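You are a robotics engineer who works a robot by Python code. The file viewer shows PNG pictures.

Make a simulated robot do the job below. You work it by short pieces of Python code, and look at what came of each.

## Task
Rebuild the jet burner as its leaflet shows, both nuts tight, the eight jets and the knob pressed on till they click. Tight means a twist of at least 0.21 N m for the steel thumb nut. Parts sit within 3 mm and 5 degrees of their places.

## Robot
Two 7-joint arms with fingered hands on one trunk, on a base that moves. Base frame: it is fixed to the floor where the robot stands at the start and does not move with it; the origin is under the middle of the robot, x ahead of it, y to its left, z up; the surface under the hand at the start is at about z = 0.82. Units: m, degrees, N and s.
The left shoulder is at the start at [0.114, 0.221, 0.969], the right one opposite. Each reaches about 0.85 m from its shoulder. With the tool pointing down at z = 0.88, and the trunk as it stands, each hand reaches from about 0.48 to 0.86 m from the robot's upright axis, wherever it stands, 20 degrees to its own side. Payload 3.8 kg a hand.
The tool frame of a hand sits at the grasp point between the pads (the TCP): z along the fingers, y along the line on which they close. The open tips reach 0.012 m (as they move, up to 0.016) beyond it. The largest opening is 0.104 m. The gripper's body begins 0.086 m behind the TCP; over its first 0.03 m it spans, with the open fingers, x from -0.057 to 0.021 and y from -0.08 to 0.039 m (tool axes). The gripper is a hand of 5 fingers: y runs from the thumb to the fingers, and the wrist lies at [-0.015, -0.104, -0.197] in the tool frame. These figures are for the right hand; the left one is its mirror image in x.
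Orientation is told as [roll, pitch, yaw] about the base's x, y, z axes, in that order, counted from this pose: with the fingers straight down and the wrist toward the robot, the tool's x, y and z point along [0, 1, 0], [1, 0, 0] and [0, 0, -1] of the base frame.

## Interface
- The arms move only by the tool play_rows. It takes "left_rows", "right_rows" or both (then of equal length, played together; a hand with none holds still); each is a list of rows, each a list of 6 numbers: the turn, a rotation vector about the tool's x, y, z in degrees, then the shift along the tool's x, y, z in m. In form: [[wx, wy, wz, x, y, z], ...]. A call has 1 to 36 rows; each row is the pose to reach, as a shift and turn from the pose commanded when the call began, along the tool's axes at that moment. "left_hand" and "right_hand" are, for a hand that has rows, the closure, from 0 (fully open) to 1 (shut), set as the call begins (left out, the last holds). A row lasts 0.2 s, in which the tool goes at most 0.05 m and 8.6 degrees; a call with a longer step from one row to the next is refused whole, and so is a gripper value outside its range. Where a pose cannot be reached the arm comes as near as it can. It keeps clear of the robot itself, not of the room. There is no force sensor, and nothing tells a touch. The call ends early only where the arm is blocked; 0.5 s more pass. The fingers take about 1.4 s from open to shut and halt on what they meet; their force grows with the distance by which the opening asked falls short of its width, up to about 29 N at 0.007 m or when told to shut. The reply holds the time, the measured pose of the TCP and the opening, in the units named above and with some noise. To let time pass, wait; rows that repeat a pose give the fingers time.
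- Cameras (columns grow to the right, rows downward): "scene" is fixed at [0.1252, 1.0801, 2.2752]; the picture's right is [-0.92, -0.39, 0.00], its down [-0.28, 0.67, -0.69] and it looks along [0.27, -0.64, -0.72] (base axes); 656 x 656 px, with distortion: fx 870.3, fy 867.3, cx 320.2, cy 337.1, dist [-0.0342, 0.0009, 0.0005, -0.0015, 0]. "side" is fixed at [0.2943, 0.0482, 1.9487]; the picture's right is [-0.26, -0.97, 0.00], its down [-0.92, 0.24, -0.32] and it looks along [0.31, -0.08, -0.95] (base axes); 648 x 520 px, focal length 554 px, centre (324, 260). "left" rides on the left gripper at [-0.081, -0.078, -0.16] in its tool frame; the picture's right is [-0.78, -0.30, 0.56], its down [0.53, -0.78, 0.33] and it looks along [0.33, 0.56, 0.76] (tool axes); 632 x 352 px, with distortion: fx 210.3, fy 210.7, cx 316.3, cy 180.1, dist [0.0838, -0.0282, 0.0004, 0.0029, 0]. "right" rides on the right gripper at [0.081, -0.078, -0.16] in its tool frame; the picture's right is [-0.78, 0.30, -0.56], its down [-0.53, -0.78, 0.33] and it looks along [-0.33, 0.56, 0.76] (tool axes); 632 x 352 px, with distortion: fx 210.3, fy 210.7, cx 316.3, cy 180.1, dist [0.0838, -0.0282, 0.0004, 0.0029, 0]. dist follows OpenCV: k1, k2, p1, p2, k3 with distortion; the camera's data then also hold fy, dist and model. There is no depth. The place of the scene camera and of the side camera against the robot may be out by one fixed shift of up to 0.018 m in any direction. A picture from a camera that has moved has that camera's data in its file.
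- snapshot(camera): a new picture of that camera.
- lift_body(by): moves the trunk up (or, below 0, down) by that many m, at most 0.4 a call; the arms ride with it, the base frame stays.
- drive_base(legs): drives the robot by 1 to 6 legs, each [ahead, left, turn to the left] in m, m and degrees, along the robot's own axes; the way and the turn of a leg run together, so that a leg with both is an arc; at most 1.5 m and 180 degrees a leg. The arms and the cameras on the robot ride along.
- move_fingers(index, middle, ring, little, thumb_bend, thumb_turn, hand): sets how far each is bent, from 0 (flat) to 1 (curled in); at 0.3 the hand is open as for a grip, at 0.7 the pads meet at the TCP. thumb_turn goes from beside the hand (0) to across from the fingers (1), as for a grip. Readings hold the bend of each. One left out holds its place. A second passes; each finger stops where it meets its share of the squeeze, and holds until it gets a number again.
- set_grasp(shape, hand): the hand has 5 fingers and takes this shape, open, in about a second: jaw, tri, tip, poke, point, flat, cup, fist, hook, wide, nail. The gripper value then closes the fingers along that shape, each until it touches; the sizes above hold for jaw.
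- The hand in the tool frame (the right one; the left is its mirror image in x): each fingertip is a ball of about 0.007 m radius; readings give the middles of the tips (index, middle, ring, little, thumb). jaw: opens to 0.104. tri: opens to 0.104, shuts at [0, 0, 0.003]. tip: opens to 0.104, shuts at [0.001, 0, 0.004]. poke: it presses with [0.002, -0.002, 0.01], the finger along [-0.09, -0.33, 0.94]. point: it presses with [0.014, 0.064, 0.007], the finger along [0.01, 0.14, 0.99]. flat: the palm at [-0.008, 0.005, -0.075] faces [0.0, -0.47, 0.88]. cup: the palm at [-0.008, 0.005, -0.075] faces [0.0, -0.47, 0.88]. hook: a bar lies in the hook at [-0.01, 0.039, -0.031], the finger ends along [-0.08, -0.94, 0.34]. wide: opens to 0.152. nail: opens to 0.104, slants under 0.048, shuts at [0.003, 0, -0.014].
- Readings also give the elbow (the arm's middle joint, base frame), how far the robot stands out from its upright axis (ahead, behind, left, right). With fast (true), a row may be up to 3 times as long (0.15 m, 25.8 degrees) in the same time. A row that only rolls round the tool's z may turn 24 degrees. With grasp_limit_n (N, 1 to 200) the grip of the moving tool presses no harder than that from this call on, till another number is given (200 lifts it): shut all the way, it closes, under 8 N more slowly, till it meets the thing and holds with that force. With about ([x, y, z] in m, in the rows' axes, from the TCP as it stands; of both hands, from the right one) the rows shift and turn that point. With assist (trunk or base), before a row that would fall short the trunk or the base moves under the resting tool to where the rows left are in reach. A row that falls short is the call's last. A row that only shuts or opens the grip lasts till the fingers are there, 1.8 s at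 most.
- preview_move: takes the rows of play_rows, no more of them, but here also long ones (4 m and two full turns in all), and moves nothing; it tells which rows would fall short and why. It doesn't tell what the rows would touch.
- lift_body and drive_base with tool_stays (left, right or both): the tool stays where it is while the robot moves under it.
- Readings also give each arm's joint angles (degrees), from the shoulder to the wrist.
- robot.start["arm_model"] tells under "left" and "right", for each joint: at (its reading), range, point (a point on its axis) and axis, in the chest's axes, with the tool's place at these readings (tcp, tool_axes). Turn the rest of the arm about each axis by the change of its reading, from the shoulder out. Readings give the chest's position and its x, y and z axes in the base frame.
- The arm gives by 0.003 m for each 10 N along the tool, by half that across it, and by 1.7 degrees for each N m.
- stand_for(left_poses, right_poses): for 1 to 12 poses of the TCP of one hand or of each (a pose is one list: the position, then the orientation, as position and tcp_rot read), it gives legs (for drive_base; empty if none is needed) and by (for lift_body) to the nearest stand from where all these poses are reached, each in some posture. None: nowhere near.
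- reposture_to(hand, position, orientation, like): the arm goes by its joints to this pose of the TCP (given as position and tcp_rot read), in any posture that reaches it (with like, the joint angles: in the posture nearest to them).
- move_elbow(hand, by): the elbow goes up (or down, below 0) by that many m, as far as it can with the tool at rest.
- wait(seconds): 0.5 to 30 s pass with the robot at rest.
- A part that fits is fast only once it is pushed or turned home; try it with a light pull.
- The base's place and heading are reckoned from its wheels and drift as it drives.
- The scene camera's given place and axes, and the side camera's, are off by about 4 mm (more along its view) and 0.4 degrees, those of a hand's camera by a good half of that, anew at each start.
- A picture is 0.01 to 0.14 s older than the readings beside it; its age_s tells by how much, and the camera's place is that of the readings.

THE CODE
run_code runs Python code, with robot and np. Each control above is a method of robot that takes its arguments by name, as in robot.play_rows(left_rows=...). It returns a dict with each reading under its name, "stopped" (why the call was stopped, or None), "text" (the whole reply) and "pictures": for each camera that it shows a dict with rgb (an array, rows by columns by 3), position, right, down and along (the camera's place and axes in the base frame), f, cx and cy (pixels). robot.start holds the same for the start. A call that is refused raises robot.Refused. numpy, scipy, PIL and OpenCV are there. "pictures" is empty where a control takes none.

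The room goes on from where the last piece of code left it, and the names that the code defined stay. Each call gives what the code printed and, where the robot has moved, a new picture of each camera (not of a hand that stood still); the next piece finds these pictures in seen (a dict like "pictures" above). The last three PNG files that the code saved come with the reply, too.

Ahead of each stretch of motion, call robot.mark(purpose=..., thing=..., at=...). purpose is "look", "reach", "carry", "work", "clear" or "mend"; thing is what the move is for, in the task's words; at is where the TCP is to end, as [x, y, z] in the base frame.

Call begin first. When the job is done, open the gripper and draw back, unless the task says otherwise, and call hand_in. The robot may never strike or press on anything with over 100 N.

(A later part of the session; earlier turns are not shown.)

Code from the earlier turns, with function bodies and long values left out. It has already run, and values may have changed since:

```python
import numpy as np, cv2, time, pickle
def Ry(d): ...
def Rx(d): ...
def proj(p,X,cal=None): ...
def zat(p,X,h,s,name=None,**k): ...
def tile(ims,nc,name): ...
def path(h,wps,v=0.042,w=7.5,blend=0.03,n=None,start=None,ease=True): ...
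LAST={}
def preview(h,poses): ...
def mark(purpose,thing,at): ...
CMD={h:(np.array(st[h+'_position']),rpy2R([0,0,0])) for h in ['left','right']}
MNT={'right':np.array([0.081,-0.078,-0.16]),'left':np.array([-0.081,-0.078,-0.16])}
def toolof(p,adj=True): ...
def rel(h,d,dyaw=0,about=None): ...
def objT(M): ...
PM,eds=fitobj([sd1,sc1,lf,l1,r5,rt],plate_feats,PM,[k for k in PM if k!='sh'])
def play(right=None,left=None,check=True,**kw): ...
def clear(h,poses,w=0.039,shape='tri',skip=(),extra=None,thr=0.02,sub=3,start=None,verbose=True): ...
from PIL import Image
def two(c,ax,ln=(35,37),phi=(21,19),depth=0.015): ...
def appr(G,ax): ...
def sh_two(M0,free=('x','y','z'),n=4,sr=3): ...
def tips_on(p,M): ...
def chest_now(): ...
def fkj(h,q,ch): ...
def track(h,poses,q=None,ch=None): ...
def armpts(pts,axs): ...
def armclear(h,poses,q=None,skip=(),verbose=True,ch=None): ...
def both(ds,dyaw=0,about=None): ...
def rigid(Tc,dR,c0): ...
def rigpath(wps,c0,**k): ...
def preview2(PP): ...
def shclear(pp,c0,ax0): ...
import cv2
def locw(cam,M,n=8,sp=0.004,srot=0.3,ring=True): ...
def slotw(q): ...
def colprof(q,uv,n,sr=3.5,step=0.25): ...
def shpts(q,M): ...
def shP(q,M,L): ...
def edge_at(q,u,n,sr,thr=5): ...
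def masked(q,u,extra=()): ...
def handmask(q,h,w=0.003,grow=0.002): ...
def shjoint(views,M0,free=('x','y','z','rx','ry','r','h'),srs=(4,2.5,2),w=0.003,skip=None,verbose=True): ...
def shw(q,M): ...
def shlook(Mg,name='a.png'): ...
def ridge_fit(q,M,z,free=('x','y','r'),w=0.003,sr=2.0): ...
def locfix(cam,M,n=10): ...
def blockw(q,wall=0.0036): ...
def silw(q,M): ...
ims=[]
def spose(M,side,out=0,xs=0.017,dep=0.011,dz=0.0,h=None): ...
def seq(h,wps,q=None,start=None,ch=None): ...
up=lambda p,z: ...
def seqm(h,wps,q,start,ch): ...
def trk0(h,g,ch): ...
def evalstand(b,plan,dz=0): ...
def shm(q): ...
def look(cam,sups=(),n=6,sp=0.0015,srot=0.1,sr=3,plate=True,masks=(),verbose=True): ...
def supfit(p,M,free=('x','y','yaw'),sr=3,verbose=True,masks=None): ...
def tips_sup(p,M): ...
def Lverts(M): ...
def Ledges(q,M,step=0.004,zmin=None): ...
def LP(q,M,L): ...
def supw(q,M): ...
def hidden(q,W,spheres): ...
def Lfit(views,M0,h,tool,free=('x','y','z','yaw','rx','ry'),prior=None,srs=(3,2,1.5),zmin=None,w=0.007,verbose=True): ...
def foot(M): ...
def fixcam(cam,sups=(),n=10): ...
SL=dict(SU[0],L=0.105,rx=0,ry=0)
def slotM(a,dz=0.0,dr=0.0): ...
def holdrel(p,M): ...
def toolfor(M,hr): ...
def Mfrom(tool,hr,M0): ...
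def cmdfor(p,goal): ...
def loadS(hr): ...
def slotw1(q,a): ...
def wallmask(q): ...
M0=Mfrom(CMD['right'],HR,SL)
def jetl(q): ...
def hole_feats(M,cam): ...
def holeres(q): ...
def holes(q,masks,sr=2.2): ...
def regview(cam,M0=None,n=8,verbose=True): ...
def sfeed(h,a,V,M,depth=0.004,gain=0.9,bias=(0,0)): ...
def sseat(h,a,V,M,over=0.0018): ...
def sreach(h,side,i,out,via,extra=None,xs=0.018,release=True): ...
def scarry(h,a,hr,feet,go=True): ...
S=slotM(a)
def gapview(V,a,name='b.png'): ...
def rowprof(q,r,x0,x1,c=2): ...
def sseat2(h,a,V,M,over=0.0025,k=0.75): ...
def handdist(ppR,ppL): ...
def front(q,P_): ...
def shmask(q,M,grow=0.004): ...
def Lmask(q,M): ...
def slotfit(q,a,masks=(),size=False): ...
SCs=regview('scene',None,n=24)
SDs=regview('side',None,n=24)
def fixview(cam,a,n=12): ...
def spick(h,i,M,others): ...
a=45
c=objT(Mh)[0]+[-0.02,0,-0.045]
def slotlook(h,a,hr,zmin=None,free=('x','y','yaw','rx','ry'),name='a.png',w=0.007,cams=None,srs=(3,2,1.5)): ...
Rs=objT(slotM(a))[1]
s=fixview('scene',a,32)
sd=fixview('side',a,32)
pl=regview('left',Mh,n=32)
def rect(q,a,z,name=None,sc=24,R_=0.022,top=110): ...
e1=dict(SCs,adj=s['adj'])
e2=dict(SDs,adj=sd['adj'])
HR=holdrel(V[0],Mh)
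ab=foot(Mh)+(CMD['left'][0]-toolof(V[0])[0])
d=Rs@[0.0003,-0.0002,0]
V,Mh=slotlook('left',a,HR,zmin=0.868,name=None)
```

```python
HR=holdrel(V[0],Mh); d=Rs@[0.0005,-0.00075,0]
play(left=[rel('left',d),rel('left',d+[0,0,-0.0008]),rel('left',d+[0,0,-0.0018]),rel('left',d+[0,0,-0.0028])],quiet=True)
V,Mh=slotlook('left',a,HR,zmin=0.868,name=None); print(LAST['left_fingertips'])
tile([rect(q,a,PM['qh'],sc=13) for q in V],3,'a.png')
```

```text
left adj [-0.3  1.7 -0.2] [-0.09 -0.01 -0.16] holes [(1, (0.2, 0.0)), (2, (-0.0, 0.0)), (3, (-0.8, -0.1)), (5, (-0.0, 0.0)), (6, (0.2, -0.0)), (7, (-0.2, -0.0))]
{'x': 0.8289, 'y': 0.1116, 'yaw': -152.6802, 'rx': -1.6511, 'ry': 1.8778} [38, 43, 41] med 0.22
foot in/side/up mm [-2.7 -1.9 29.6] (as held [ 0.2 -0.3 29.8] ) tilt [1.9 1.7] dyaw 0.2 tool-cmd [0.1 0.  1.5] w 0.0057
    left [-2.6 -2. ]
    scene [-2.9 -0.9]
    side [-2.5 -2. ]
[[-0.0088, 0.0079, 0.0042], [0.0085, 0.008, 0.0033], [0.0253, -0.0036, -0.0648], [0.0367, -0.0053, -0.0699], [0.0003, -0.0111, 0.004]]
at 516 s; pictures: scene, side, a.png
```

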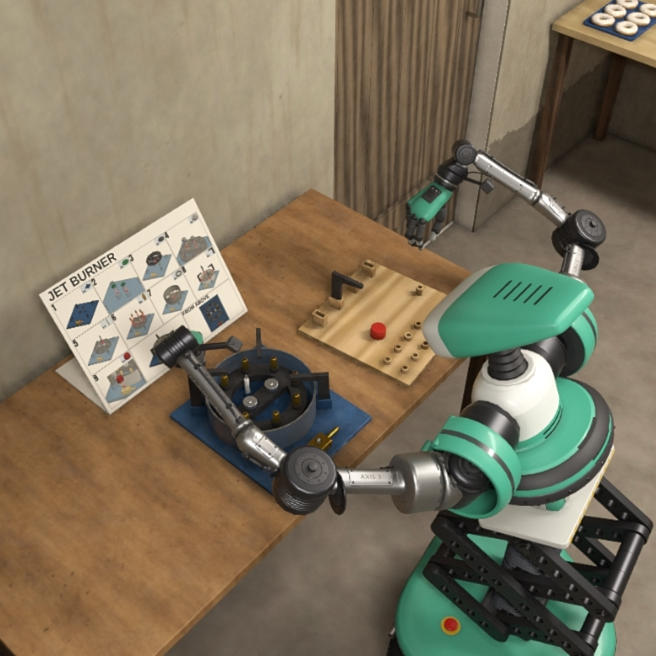

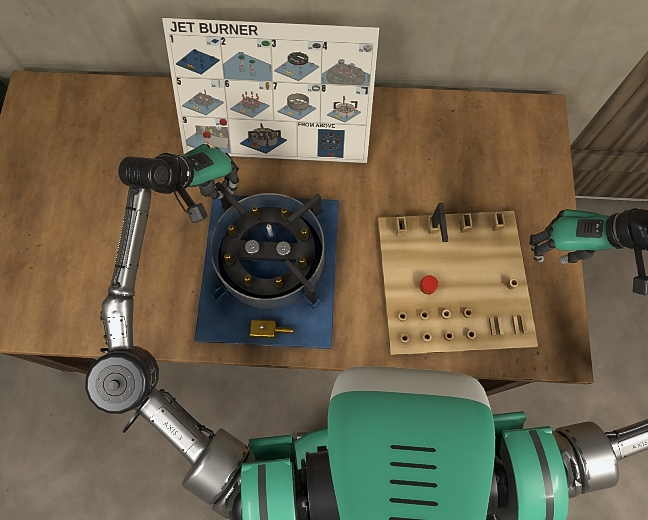

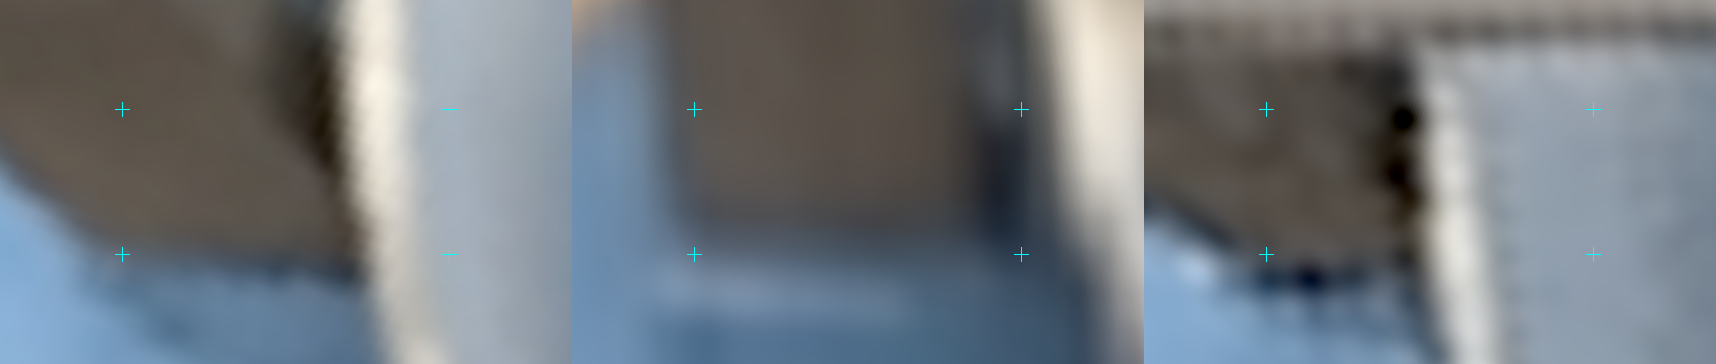

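```python
def cornerloc(sg): return np.array([0,sg*SL['T']/2,-SL['L']])
def tiltpose(a,sg,f,off,th=(7,15),cen=(0.0001,-0.0003)):
    """object pose with its outer bottom corner on side sg leading; off: (in, across, up) of that corner from the slot's corner at the rim"""
    S=slotM(a); Rs=objT(S)[1]; R=Rs@Ry(-th[0]*f)@Rx(-sg*th[1]*f)
    c=foot(S)+Rs@[cen[0]-SL['Lw']/2-0.0005+off[0],cen[1]+sg*(SL['T']/2+0.0005-off[1]),PM['qh']+off[2]]
    return c-R@cornerloc(sg),R
def tool_t(tR,hr): Rt=tR[1]@hr[1].T; return (tR[0]-Rt@hr[0],Rt)
def corner_off(a,sg,M,cen=(0.0001,-0.0003)):
    S=slotM(a); Rs=objT(S)[1]; t,R=objT(M); e=Rs.T@(t+R@cornerloc(sg)-foot(S))
    return np.array([e[0]-(cen[0]-SL['Lw']/2-0.0005),SL['T']/2+0.0005-sg*(e[1]-cen[1]),e[2]-PM['qh']])
print(corner_off(a,-1,Mh)*1e3,corner_off(a,1,Mh)*1e3)
t,R=objT(Mh); V_,_=Lverts(Mh); print('lowest corner',((V_.reshape(-1,3)@R.T+t)[:,2].min()-PM['z'])*1e3, tips_sup(V[0],Mh))
HR=holdrel(V[0],Mh); E0=CMD['left'][0]-toolof(V[0])[0]; E0[2]=0.0003
for sg in(-1,1):
    g=tool_t(tiltpose(a,sg,1,(0.0035,0.0024,0.004)),HR); g=(g[0]+E0,g[1])
    pp=path('left',[rel('left',(0,0,0.005)),g],v=0.012,w=4,blend=0.002); print(sg,len(pp),preview('left',pp)[:150].split('\n')[0]); clear('left',pp,w=0.007,extra=loadS(HR),thr=0.02); armclear('left',pp)
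```

```text
[-2.2553 -1.1694 -0.8195] [-2.2934  2.1733 -1.0888]
lowest corner 29.090394520975728 index [26.5  8.9 -9.9] | middle [ 9.2  8.6 -9.8] | thumb [ 17.9 -10.3 -11.1]
-1 8 every row is in reach
clear: slots -2mm row1 load, shield 5mm row8 load
left arm: table 111mm r8 | end q [124.  57. -86.  64. 134. -71. -42.] elbow [0.462 0.349 1.026] maxerr 0.0
1 7 every row is in reach
clear: slots -2mm row1 load, shield 5mm row7 load
left arm: table 121mm r1 | end q [130.  16. -97.  13. 121. -99. -48.] elbow [0.529 0.162 1.073] maxerr 3.6
at 516 s; pictures: scene, side
```

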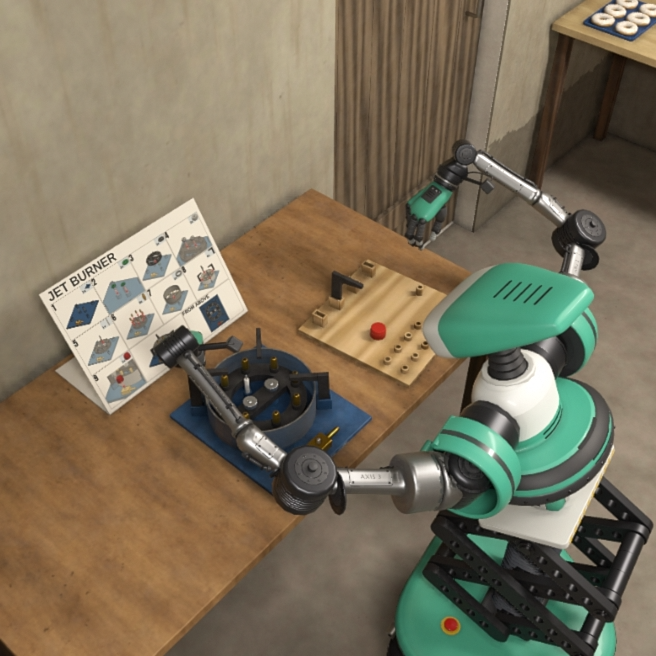

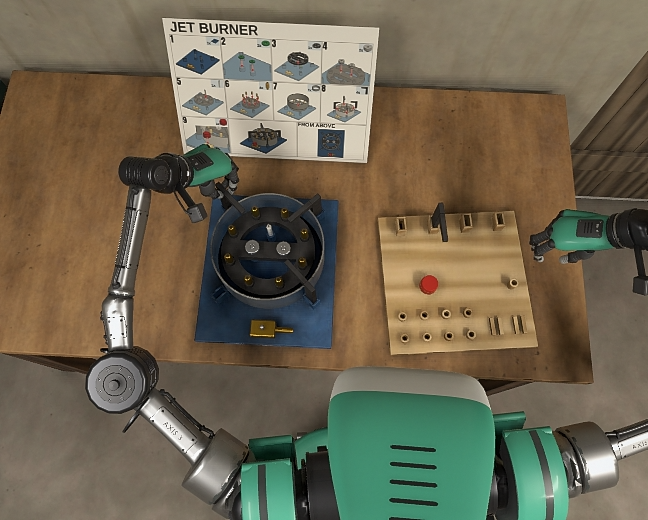

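```python
import inspect
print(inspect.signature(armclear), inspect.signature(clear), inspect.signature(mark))
g=tool_t(tiltpose(a,-1,1,(0.0035,0.0024,0.004)),HR); g=(g[0]+E0,g[1]); pp=path('left',[rel('left',(0,0,0.005)),g],v=0.012,w=4,blend=0.002)
print(len(pp),g[0]); print(preview('left',pp)); print(armclear('left',pp)); print(clear('left',pp,0.007))
print(SL, {k:PM[k] for k in PM})
```

```text
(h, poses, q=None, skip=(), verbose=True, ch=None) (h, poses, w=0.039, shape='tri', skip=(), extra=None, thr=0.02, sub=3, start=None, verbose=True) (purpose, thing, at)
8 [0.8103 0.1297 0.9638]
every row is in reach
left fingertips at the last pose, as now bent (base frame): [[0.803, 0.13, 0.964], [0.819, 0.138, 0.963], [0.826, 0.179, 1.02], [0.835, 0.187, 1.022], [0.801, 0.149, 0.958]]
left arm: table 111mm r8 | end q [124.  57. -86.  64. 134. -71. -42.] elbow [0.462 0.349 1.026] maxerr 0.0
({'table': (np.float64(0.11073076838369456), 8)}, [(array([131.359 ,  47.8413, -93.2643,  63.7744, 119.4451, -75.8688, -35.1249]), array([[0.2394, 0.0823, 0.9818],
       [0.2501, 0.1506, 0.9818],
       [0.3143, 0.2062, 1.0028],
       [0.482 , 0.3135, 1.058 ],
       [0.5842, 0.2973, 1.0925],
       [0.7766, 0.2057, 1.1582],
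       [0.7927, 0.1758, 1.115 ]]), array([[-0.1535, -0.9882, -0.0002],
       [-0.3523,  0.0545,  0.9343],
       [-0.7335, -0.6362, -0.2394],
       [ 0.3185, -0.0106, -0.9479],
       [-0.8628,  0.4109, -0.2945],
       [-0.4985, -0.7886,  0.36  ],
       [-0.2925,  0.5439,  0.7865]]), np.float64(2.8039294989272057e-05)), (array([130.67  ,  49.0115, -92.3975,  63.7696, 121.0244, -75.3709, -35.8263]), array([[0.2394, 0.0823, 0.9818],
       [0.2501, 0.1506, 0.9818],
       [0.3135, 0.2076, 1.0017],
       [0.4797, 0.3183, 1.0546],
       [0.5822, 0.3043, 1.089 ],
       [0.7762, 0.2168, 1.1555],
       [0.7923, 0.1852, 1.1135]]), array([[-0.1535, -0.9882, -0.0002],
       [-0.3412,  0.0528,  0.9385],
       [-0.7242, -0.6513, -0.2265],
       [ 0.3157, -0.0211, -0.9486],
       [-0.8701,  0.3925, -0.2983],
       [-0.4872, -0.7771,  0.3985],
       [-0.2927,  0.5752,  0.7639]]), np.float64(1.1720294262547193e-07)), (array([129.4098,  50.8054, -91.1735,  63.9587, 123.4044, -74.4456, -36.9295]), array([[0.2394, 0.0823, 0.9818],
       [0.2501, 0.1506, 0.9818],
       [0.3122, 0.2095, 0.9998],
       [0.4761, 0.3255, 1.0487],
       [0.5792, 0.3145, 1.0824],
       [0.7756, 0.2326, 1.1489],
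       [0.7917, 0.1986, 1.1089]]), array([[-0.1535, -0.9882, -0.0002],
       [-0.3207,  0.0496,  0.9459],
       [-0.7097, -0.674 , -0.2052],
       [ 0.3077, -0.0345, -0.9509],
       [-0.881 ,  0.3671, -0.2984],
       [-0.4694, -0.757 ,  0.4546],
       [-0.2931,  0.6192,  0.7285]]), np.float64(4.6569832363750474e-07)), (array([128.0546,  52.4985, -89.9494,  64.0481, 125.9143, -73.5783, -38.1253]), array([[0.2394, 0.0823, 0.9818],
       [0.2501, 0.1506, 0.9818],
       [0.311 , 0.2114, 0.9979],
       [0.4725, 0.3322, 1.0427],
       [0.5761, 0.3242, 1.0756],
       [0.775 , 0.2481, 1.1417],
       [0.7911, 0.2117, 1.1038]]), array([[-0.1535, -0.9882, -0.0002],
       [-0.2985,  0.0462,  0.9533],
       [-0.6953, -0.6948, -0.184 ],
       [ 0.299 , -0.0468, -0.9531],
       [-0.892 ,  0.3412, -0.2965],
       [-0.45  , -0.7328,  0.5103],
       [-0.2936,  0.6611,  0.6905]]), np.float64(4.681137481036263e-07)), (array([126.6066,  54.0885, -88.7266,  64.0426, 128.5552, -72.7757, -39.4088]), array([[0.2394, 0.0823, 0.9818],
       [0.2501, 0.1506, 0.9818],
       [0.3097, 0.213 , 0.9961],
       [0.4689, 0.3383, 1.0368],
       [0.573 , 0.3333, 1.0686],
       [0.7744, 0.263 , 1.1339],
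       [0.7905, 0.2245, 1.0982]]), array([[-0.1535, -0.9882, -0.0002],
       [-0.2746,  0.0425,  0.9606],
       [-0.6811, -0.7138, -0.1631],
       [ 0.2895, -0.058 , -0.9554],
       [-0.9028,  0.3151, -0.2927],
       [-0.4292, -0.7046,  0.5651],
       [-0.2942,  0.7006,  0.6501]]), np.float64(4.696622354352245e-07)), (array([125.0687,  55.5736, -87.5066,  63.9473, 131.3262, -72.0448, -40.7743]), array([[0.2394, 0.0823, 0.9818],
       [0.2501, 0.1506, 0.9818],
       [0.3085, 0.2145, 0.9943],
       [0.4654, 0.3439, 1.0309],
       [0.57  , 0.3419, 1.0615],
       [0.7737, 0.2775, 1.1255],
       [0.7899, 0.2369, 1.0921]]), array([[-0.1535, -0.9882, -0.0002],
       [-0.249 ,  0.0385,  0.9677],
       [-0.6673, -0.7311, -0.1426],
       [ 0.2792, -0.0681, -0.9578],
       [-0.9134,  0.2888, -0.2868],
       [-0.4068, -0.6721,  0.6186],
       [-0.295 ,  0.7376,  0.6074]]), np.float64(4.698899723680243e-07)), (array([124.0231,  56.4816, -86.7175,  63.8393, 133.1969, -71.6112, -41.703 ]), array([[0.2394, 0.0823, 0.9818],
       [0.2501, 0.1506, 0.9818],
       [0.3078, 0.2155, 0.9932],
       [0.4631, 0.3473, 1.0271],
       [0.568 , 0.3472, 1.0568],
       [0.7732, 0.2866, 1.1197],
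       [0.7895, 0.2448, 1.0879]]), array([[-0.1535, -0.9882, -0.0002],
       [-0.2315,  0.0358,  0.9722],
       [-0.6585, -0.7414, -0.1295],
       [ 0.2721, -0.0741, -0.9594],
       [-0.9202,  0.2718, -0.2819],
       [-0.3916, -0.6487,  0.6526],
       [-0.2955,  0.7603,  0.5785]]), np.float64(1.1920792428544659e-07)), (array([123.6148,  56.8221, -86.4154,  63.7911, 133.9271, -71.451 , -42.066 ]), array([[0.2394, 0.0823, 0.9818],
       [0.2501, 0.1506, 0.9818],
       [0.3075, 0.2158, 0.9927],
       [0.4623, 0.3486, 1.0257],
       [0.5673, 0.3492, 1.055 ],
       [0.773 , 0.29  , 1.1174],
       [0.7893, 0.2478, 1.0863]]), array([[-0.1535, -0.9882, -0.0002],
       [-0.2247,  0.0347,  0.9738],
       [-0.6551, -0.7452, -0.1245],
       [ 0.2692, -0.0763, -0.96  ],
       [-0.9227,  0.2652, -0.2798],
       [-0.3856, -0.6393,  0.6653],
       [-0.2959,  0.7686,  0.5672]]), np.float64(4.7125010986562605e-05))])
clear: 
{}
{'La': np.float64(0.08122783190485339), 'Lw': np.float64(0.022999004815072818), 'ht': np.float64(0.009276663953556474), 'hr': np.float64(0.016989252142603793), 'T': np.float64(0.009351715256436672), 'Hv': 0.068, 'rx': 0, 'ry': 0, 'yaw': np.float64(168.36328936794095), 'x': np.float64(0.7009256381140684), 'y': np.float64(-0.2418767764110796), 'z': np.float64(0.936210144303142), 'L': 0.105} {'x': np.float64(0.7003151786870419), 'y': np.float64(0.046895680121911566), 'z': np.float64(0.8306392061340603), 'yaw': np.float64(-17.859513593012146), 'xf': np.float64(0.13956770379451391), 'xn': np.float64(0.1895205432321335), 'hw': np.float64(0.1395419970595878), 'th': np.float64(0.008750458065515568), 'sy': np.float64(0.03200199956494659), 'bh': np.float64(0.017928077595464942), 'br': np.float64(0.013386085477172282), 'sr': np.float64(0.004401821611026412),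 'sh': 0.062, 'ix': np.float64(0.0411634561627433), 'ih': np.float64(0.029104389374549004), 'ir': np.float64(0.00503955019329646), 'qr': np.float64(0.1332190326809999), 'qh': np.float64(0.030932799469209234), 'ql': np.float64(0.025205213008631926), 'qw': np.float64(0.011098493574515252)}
at 516 s; pictures: scene, side
```

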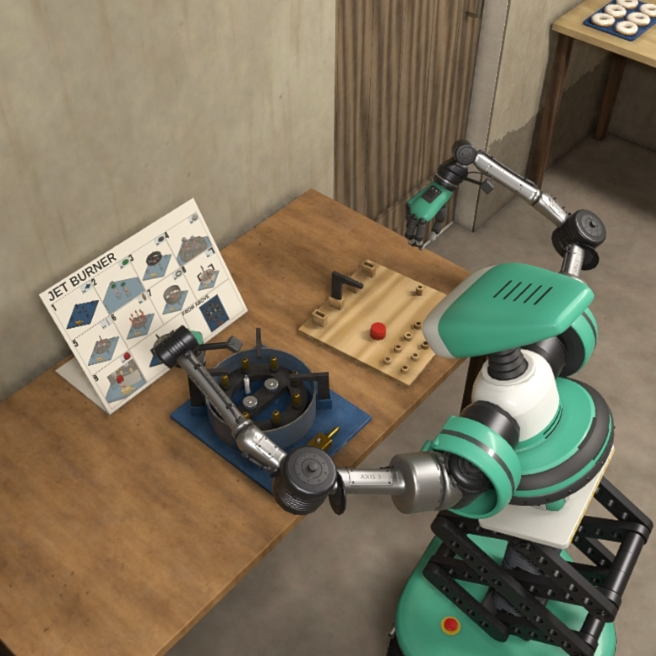

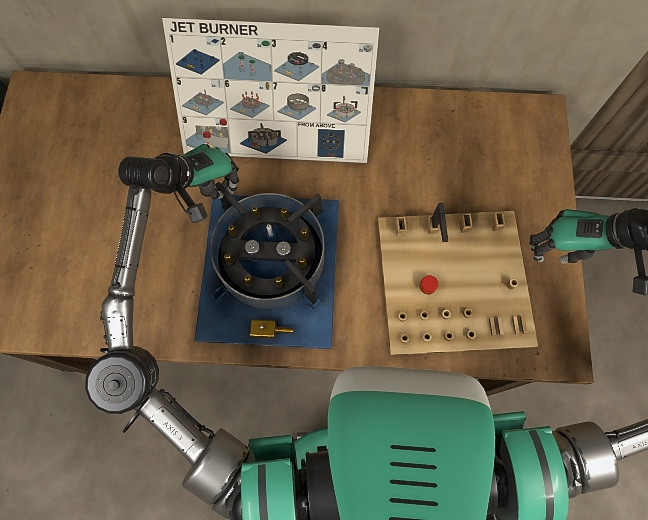

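```python
mark('mend','pot support',g[0])
play(left=pp,quiet=True)
V,Mh=slotlook('left',a,HR,zmin=0.872,name='a.png')
print('corner off mm',(corner_off(a,-1,Mh)*1e3).round(1))
```

```text
left adj [ 1.   1.  -0.9] [ 0.14 -0.04 -0.12] holes [(1, (0.3, -0.1)), (2, (-0.0, 0.2)), (3, (-0.7, 0.0)), (5, (0.0, -0.0)), (6, (0.1, -0.3)), (7, (-0.2, -0.3))]
{'x': 0.8261, 'y': 0.1411, 'yaw': -154.338, 'rx': 13.1683, 'ry': -8.6856} [42, 23, 30] med 0.20
foot in/side/up mm [ 5.7 -3.3 36.9] (as held [ 2.7  1.5 37. ] ) tilt [ -8.8 -12.8] dyaw -1.5 tool-cmd [ 0.6  0.2 -0.8] w 0.0061
    left [ 5.7 -3.2]
    scene [ 4.5 -3.3]
    side [ 6.5 -3.6]
corner off mm [ 6.3 -2.1  3.2]
at 519 s; pictures: scene, left, side, a.png
```

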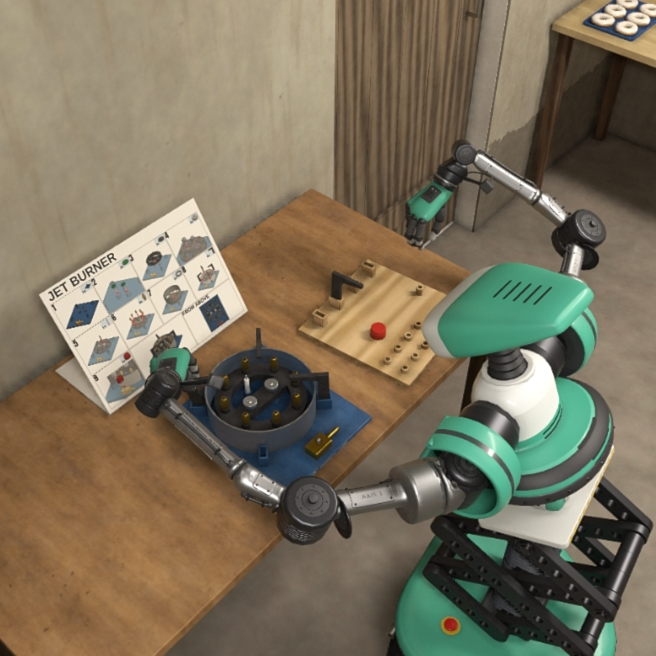

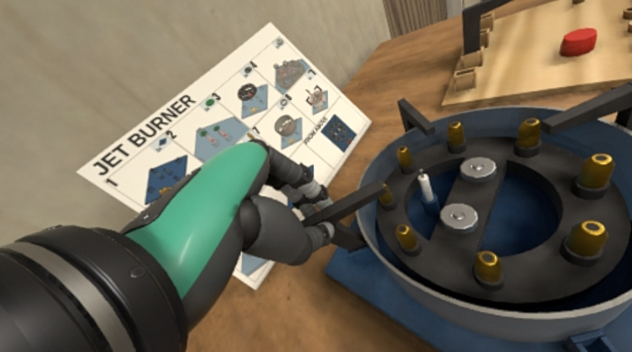

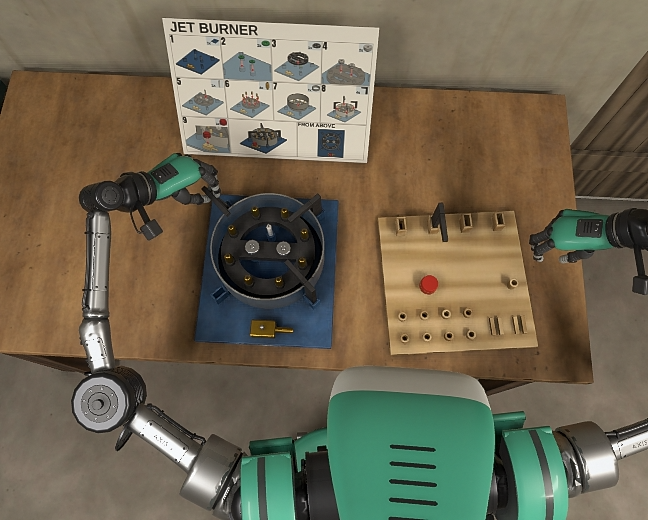

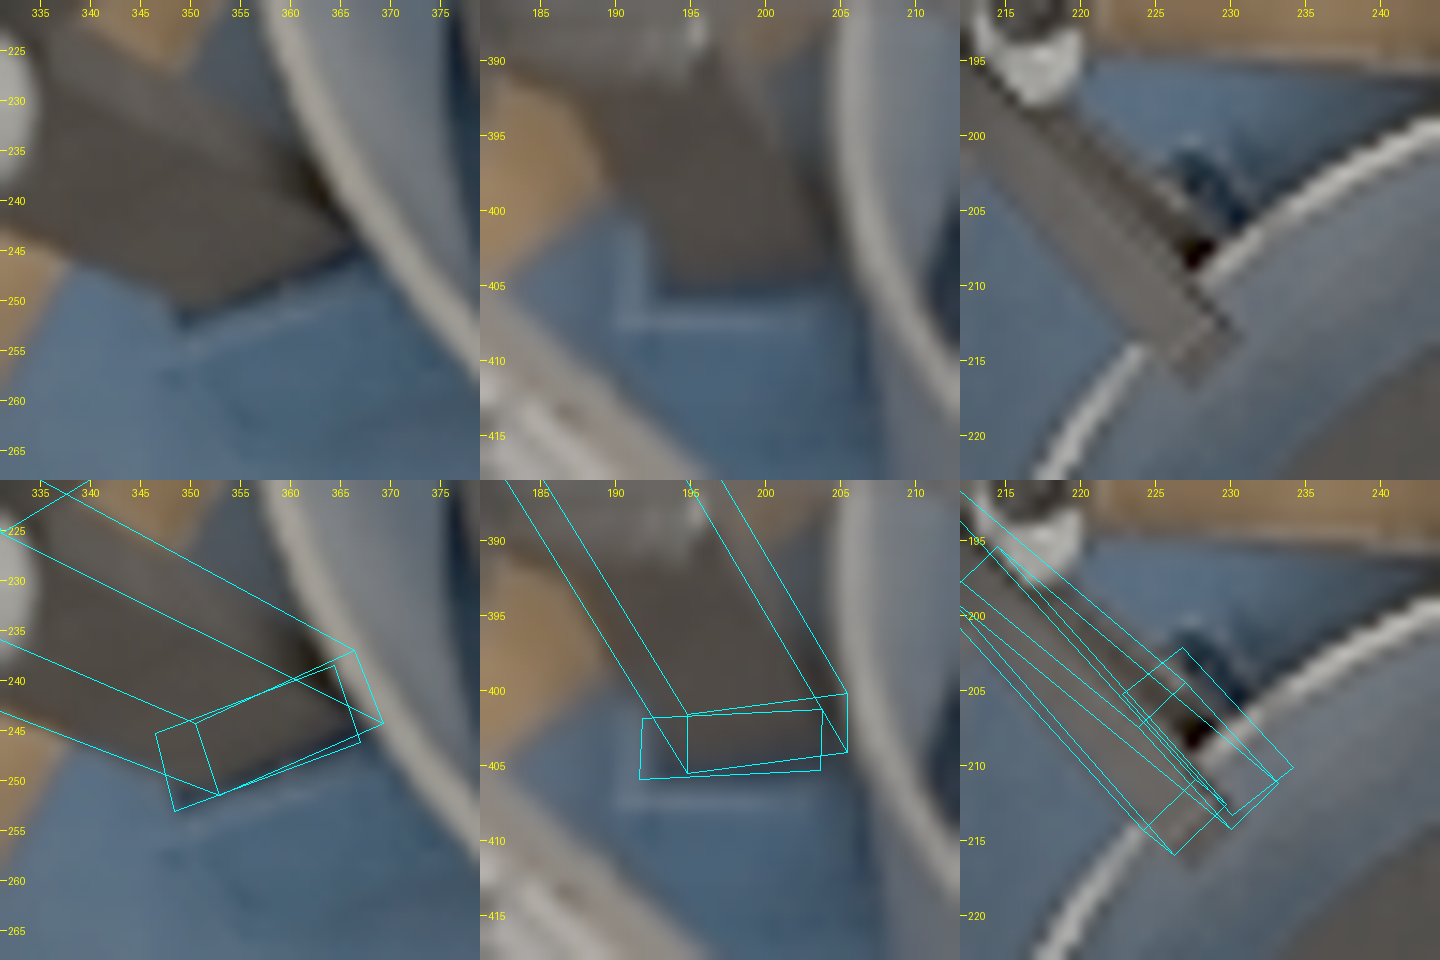

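```python
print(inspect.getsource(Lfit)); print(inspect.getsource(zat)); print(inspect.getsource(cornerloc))
S=slotM(a); M0=Mfrom(toolof(V[0]),HR,SL)
print('as held corner',(corner_off(a,-1,M0)*1e3).round(1))
c=foot(S)+[0,0,0.06]; ims=[]
for ln in(0,1,2):
    for q in V: ims.append(zat(q,c,45 if q['cam'] in MNT else 30,5 if q['cam'] in MNT else 7.5,None,gamma=0.5,lines=None if ln==0 else (supw(q,M0 if ln==1 else Mh)+slotw1(q,a))))
tile(ims,3,'a.png')
```

```text
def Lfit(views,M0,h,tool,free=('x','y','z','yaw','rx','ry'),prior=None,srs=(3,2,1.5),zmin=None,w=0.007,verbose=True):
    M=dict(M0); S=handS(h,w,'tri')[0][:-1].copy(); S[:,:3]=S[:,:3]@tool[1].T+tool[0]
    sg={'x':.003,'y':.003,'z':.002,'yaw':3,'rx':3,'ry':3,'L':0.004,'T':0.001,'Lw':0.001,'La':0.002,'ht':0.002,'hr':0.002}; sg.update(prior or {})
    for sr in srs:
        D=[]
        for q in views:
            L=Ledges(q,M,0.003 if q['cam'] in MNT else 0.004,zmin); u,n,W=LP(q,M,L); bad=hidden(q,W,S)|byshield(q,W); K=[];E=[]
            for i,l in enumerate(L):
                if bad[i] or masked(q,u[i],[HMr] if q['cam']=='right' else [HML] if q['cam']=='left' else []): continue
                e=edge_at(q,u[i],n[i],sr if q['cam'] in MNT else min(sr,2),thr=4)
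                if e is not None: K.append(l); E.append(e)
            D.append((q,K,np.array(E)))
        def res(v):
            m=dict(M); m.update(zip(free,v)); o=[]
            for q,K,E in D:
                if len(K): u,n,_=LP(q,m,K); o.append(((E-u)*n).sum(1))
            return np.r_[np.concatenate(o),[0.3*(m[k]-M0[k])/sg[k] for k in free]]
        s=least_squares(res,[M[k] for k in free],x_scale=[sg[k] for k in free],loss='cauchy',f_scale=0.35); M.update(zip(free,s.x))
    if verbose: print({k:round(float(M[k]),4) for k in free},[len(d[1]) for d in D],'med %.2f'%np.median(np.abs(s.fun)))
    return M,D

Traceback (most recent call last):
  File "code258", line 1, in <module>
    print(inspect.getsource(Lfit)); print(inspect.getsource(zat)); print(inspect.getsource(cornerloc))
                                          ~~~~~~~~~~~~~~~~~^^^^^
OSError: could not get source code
at 519 s; pictures: none, as the robot has not moved
```

```python
S=slotM(a); M0=Mfrom(toolof(V[0]),HR,SL)
print('as held corner',(corner_off(a,-1,M0)*1e3).round(1), cornerloc(-1))
c=foot(S)+[0,0,0.06]; ims=[]
for ln in(0,1,2):
    for q in V: ims.append(zat(q,c,45 if q['cam'] in MNT else 30,5 if q['cam'] in MNT else 7.5,None,gamma=0.5,lines=None if ln==0 else (supw(q,M0 if ln==1 else Mh)+slotw1(q,a))))
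tile(ims,3,'a.png')
```

```text
as held corner [3.3 2.4 3.5] [ 0.     -0.0047 -0.105 ]
at 519 s; pictures: a.png
```

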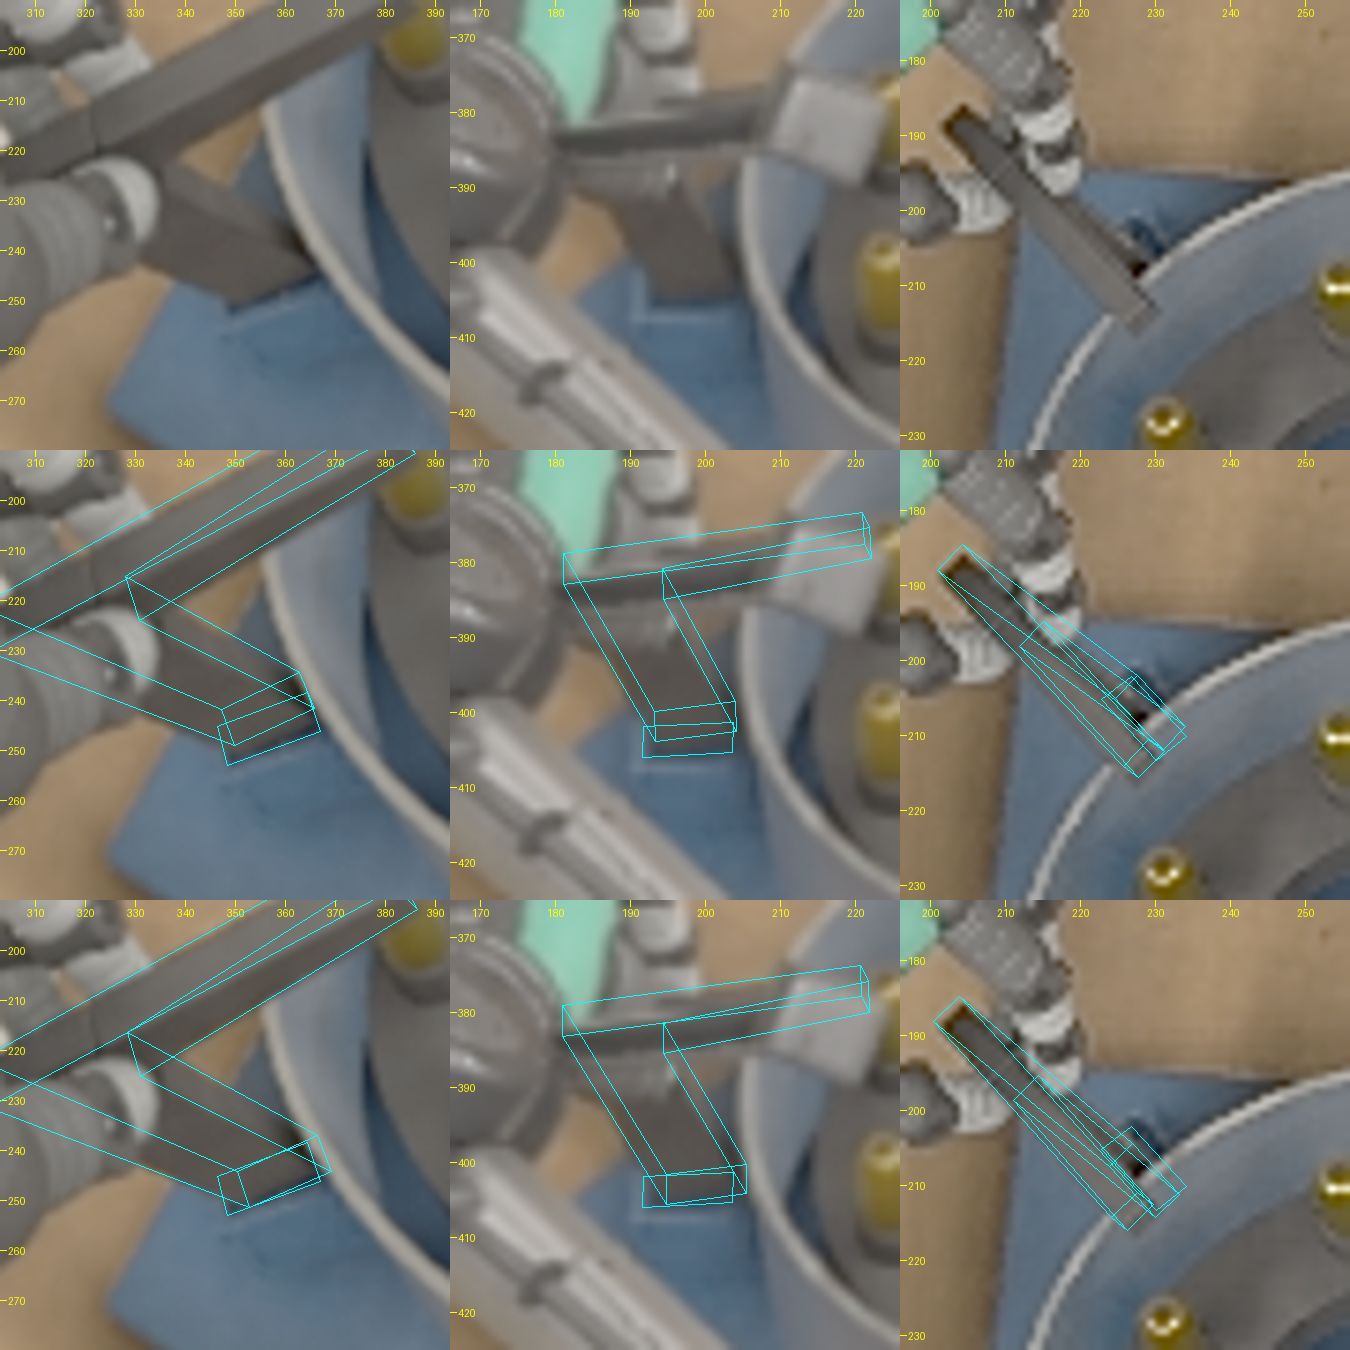

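```python
from PIL import Image
def cz(q,box,s,lo=20,hi=110):
    x0,y0,x1,y1=box; im=q['rgb'][y0:y1,x0:x1].astype(float); im=np.clip((im-lo)/(hi-lo),0,1)*255
    return Image.fromarray(im.astype(np.uint8)).resize(((x1-x0)*s,(y1-y0)*s),Image.BICUBIC)
A=cz(V[0],(295,185,395,265),8,20,90); B=cz(V[1],(175,370,225,420),13,20,90)
W=Image.new('RGB',(A.width+B.width,max(A.height,B.height))); W.paste(A,(0,0)); W.paste(B,(A.width,0)); W.save('a.png')
for zm in (0.875,0.885):
    M2,D=Lfit(V,M0,'left',toolof(V[0]),zmin=zm,prior={'x':.002,'y':.002,'z':.003,'yaw':3,'rx':4,'ry':4},srs=(4,3,2,1.5))
    print((corner_off(a,-1,M2)*1e3).round(1), {k:round(float(M0[k]),4) for k in('x','y','z','yaw','rx','ry')})
c=foot(S)+[0,0,0.07]; ims=[]
for q in V: ims.append(zat(q,c,55 if q['cam'] in MNT else 30,4.5 if q['cam'] in MNT else 8,None,gamma=0.5,lines=supw(q,M2)+slotw1(q,a)))
tile(ims,3,'b.png')
```

```text
{'x': 0.8246, 'y': 0.1414, 'z': 0.969, 'yaw': -153.6609, 'rx': 13.2841, 'ry': -7.0302} [41, 27, 30] med 0.15
[ 4.3 -2.5  5. ] {'x': 0.8263, 'y': 0.1403, 'z': 0.9669, 'yaw': -152.99, 'rx': 14.9777, 'ry': -7.1843}
{'x': 0.8247, 'y': 0.1415, 'z': 0.969, 'yaw': -153.6945, 'rx': 13.4195, 'ry': -7.1154} [41, 21, 28] med 0.12
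[ 4.4 -2.3  5. ] {'x': 0.8263, 'y': 0.1403, 'z': 0.9669, 'yaw': -152.99, 'rx': 14.9777, 'ry': -7.1843}
at 519 s; pictures: a.png, b.png
```

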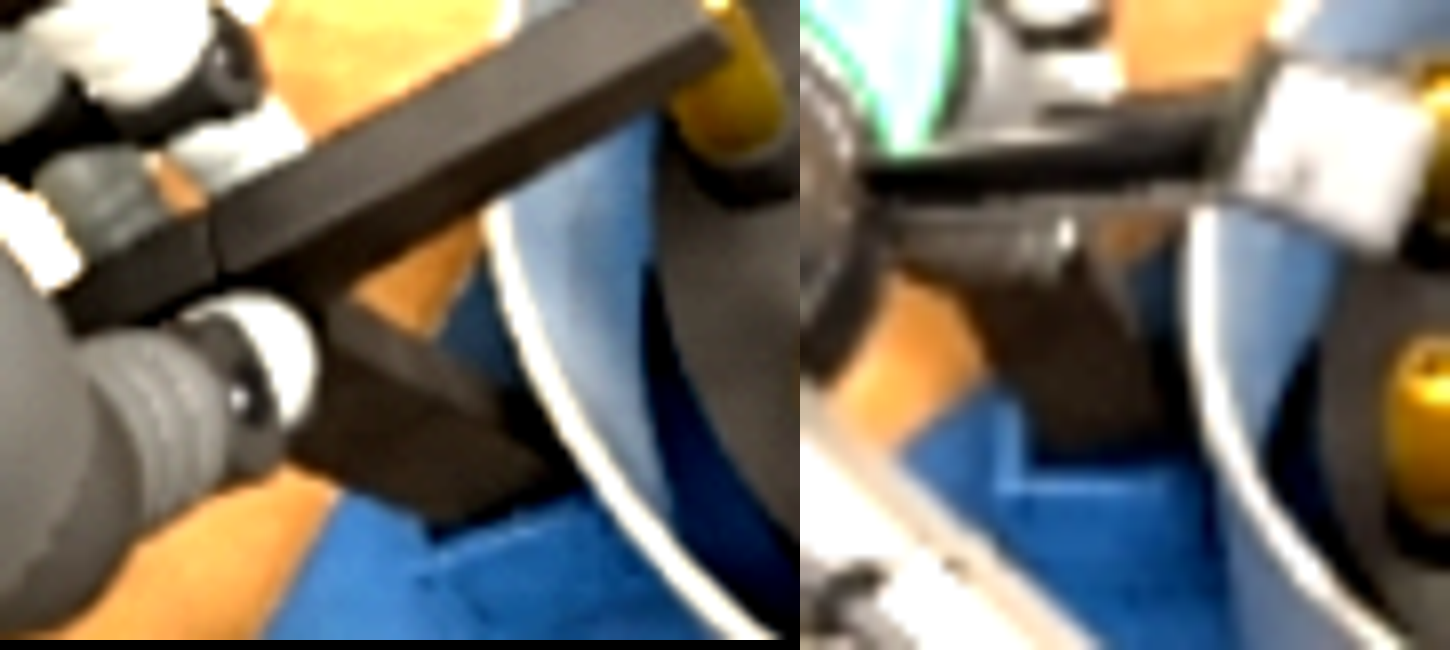

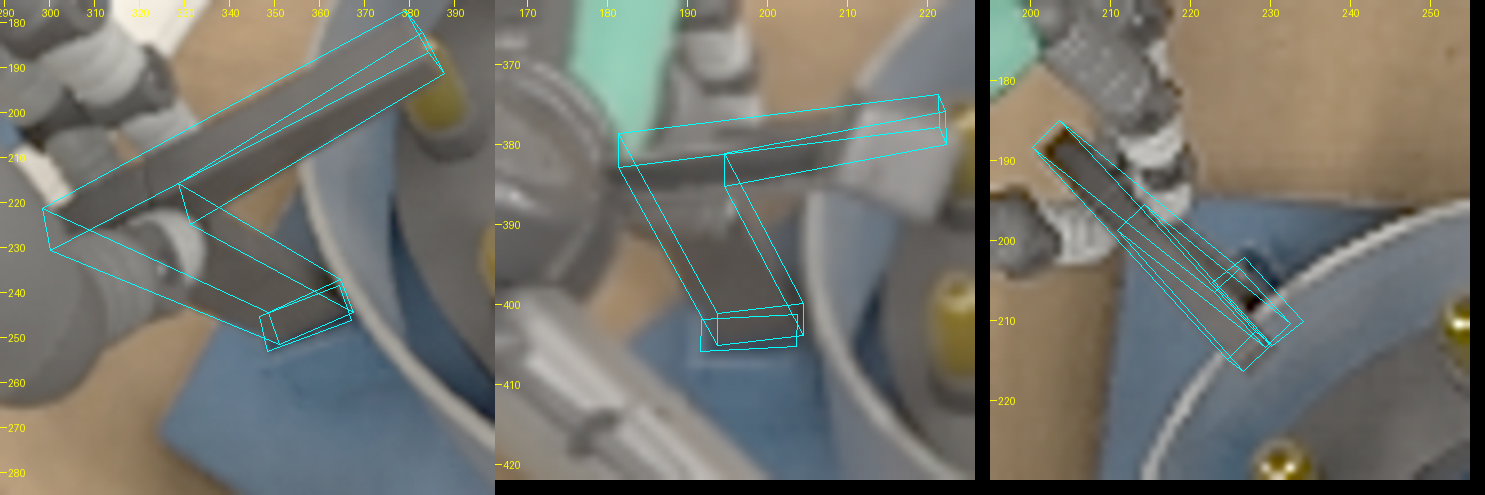

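```python
Rs=objT(S)[1]
def dsl(i,c,z,sg=-1): return Rs@np.array([i,-sg*c,z])   # in, across (into the opening), up
rows=[rel('left',dsl(*np.array(v)*1e-3)) for v in [(0,4.0,-1.0),(0,5.3,-3.5),(0,5.3,-6.0),(0,5.0,-7.0),(-1.5,3.0,-7.2),(-3.5,1.0,-7.3),(-5.5,-0.2,-7.4)]]
mark('mend','pot support',rows[-1][0])
play(left=rows,quiet=True)
V,Mh=slotlook('left',a,HR,zmin=0.875,name=None,free=('x','y','z','yaw','rx','ry'))
M0=Mfrom(toolof(V[0]),HR,SL)
def freefit(h,V,hr,zm=0.88):
    M0=Mfrom(toolof(V[0]),hr,SL); M2,D=Lfit(V,M0,h,toolof(V[0]),zmin=zm,prior={'x':.002,'y':.002,'z':.003,'yaw':3,'rx':4,'ry':4},srs=(4,3,2,1.5)); return M0,M2
M0,M2=freefit('left',V,HR)
print('corner: as held',(corner_off(a,-1,M0)*1e3).round(1),'fit',(corner_off(a,-1,M2)*1e3).round(1))
def shw(V,M,a,name='a.png',hi=90):
    c=foot(slotM(a))+[0,0,0.04]; ims=[]
    for q in V:
        u=proj(q,c); u=np.array(u).ravel(); r=30 if q['cam'] in MNT else 20; s=8 if q['cam'] in MNT else 12
        ims.append(cz(q,(int(u[0])-r,int(u[1])-r,int(u[0])+r,int(u[1])+r),s,20,hi))
    for q in V: ims.append(zat(q,c,30 if q['cam'] in MNT else 20,8 if q['cam'] in MNT else 12,None,gamma=0.5,lines=supw(q,M)+slotw1(q,a)))
    tile(ims,len(V),name)
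shw(V,M2,a)
```

```text
left adj [-0.8 -0.5  0.7] [-0.01 -0.02 -0.17] holes [(1, (0.2, -0.1)), (2, (0.1, -0.0)), (3, (-0.6, 0.1)), (5, (-0.0, 0.0)), (6, (-0.2, -0.2)), (7, (-0.1, -0.3))]
{'x': 0.8298, 'y': 0.1441, 'z': 0.9617, 'yaw': -154.7026, 'rx': 15.4708, 'ry': -7.947} [54, 33, 34] med 0.14
foot in/side/up mm [-0.  -0.2 32.4] (as held [-3.   1.4 30.6] ) tilt [ -8.1 -15. ] dyaw -1.8 tool-cmd [0.5 0.5 0. ] w 0.0059
    left [ 0.  -0.2]
    scene [-0.3 -2.2]
    side [ 0.  -0.4]
{'x': 0.8297, 'y': 0.1441, 'z': 0.9618, 'yaw': -154.7067, 'rx': 15.5194, 'ry': -7.9667} [52, 31, 34] med 0.14
corner: as held [-2.3  2.4 -3. ] fit [ 0.5  1.1 -1.2]
at 520 s; pictures: scene, left, side, a.png
```

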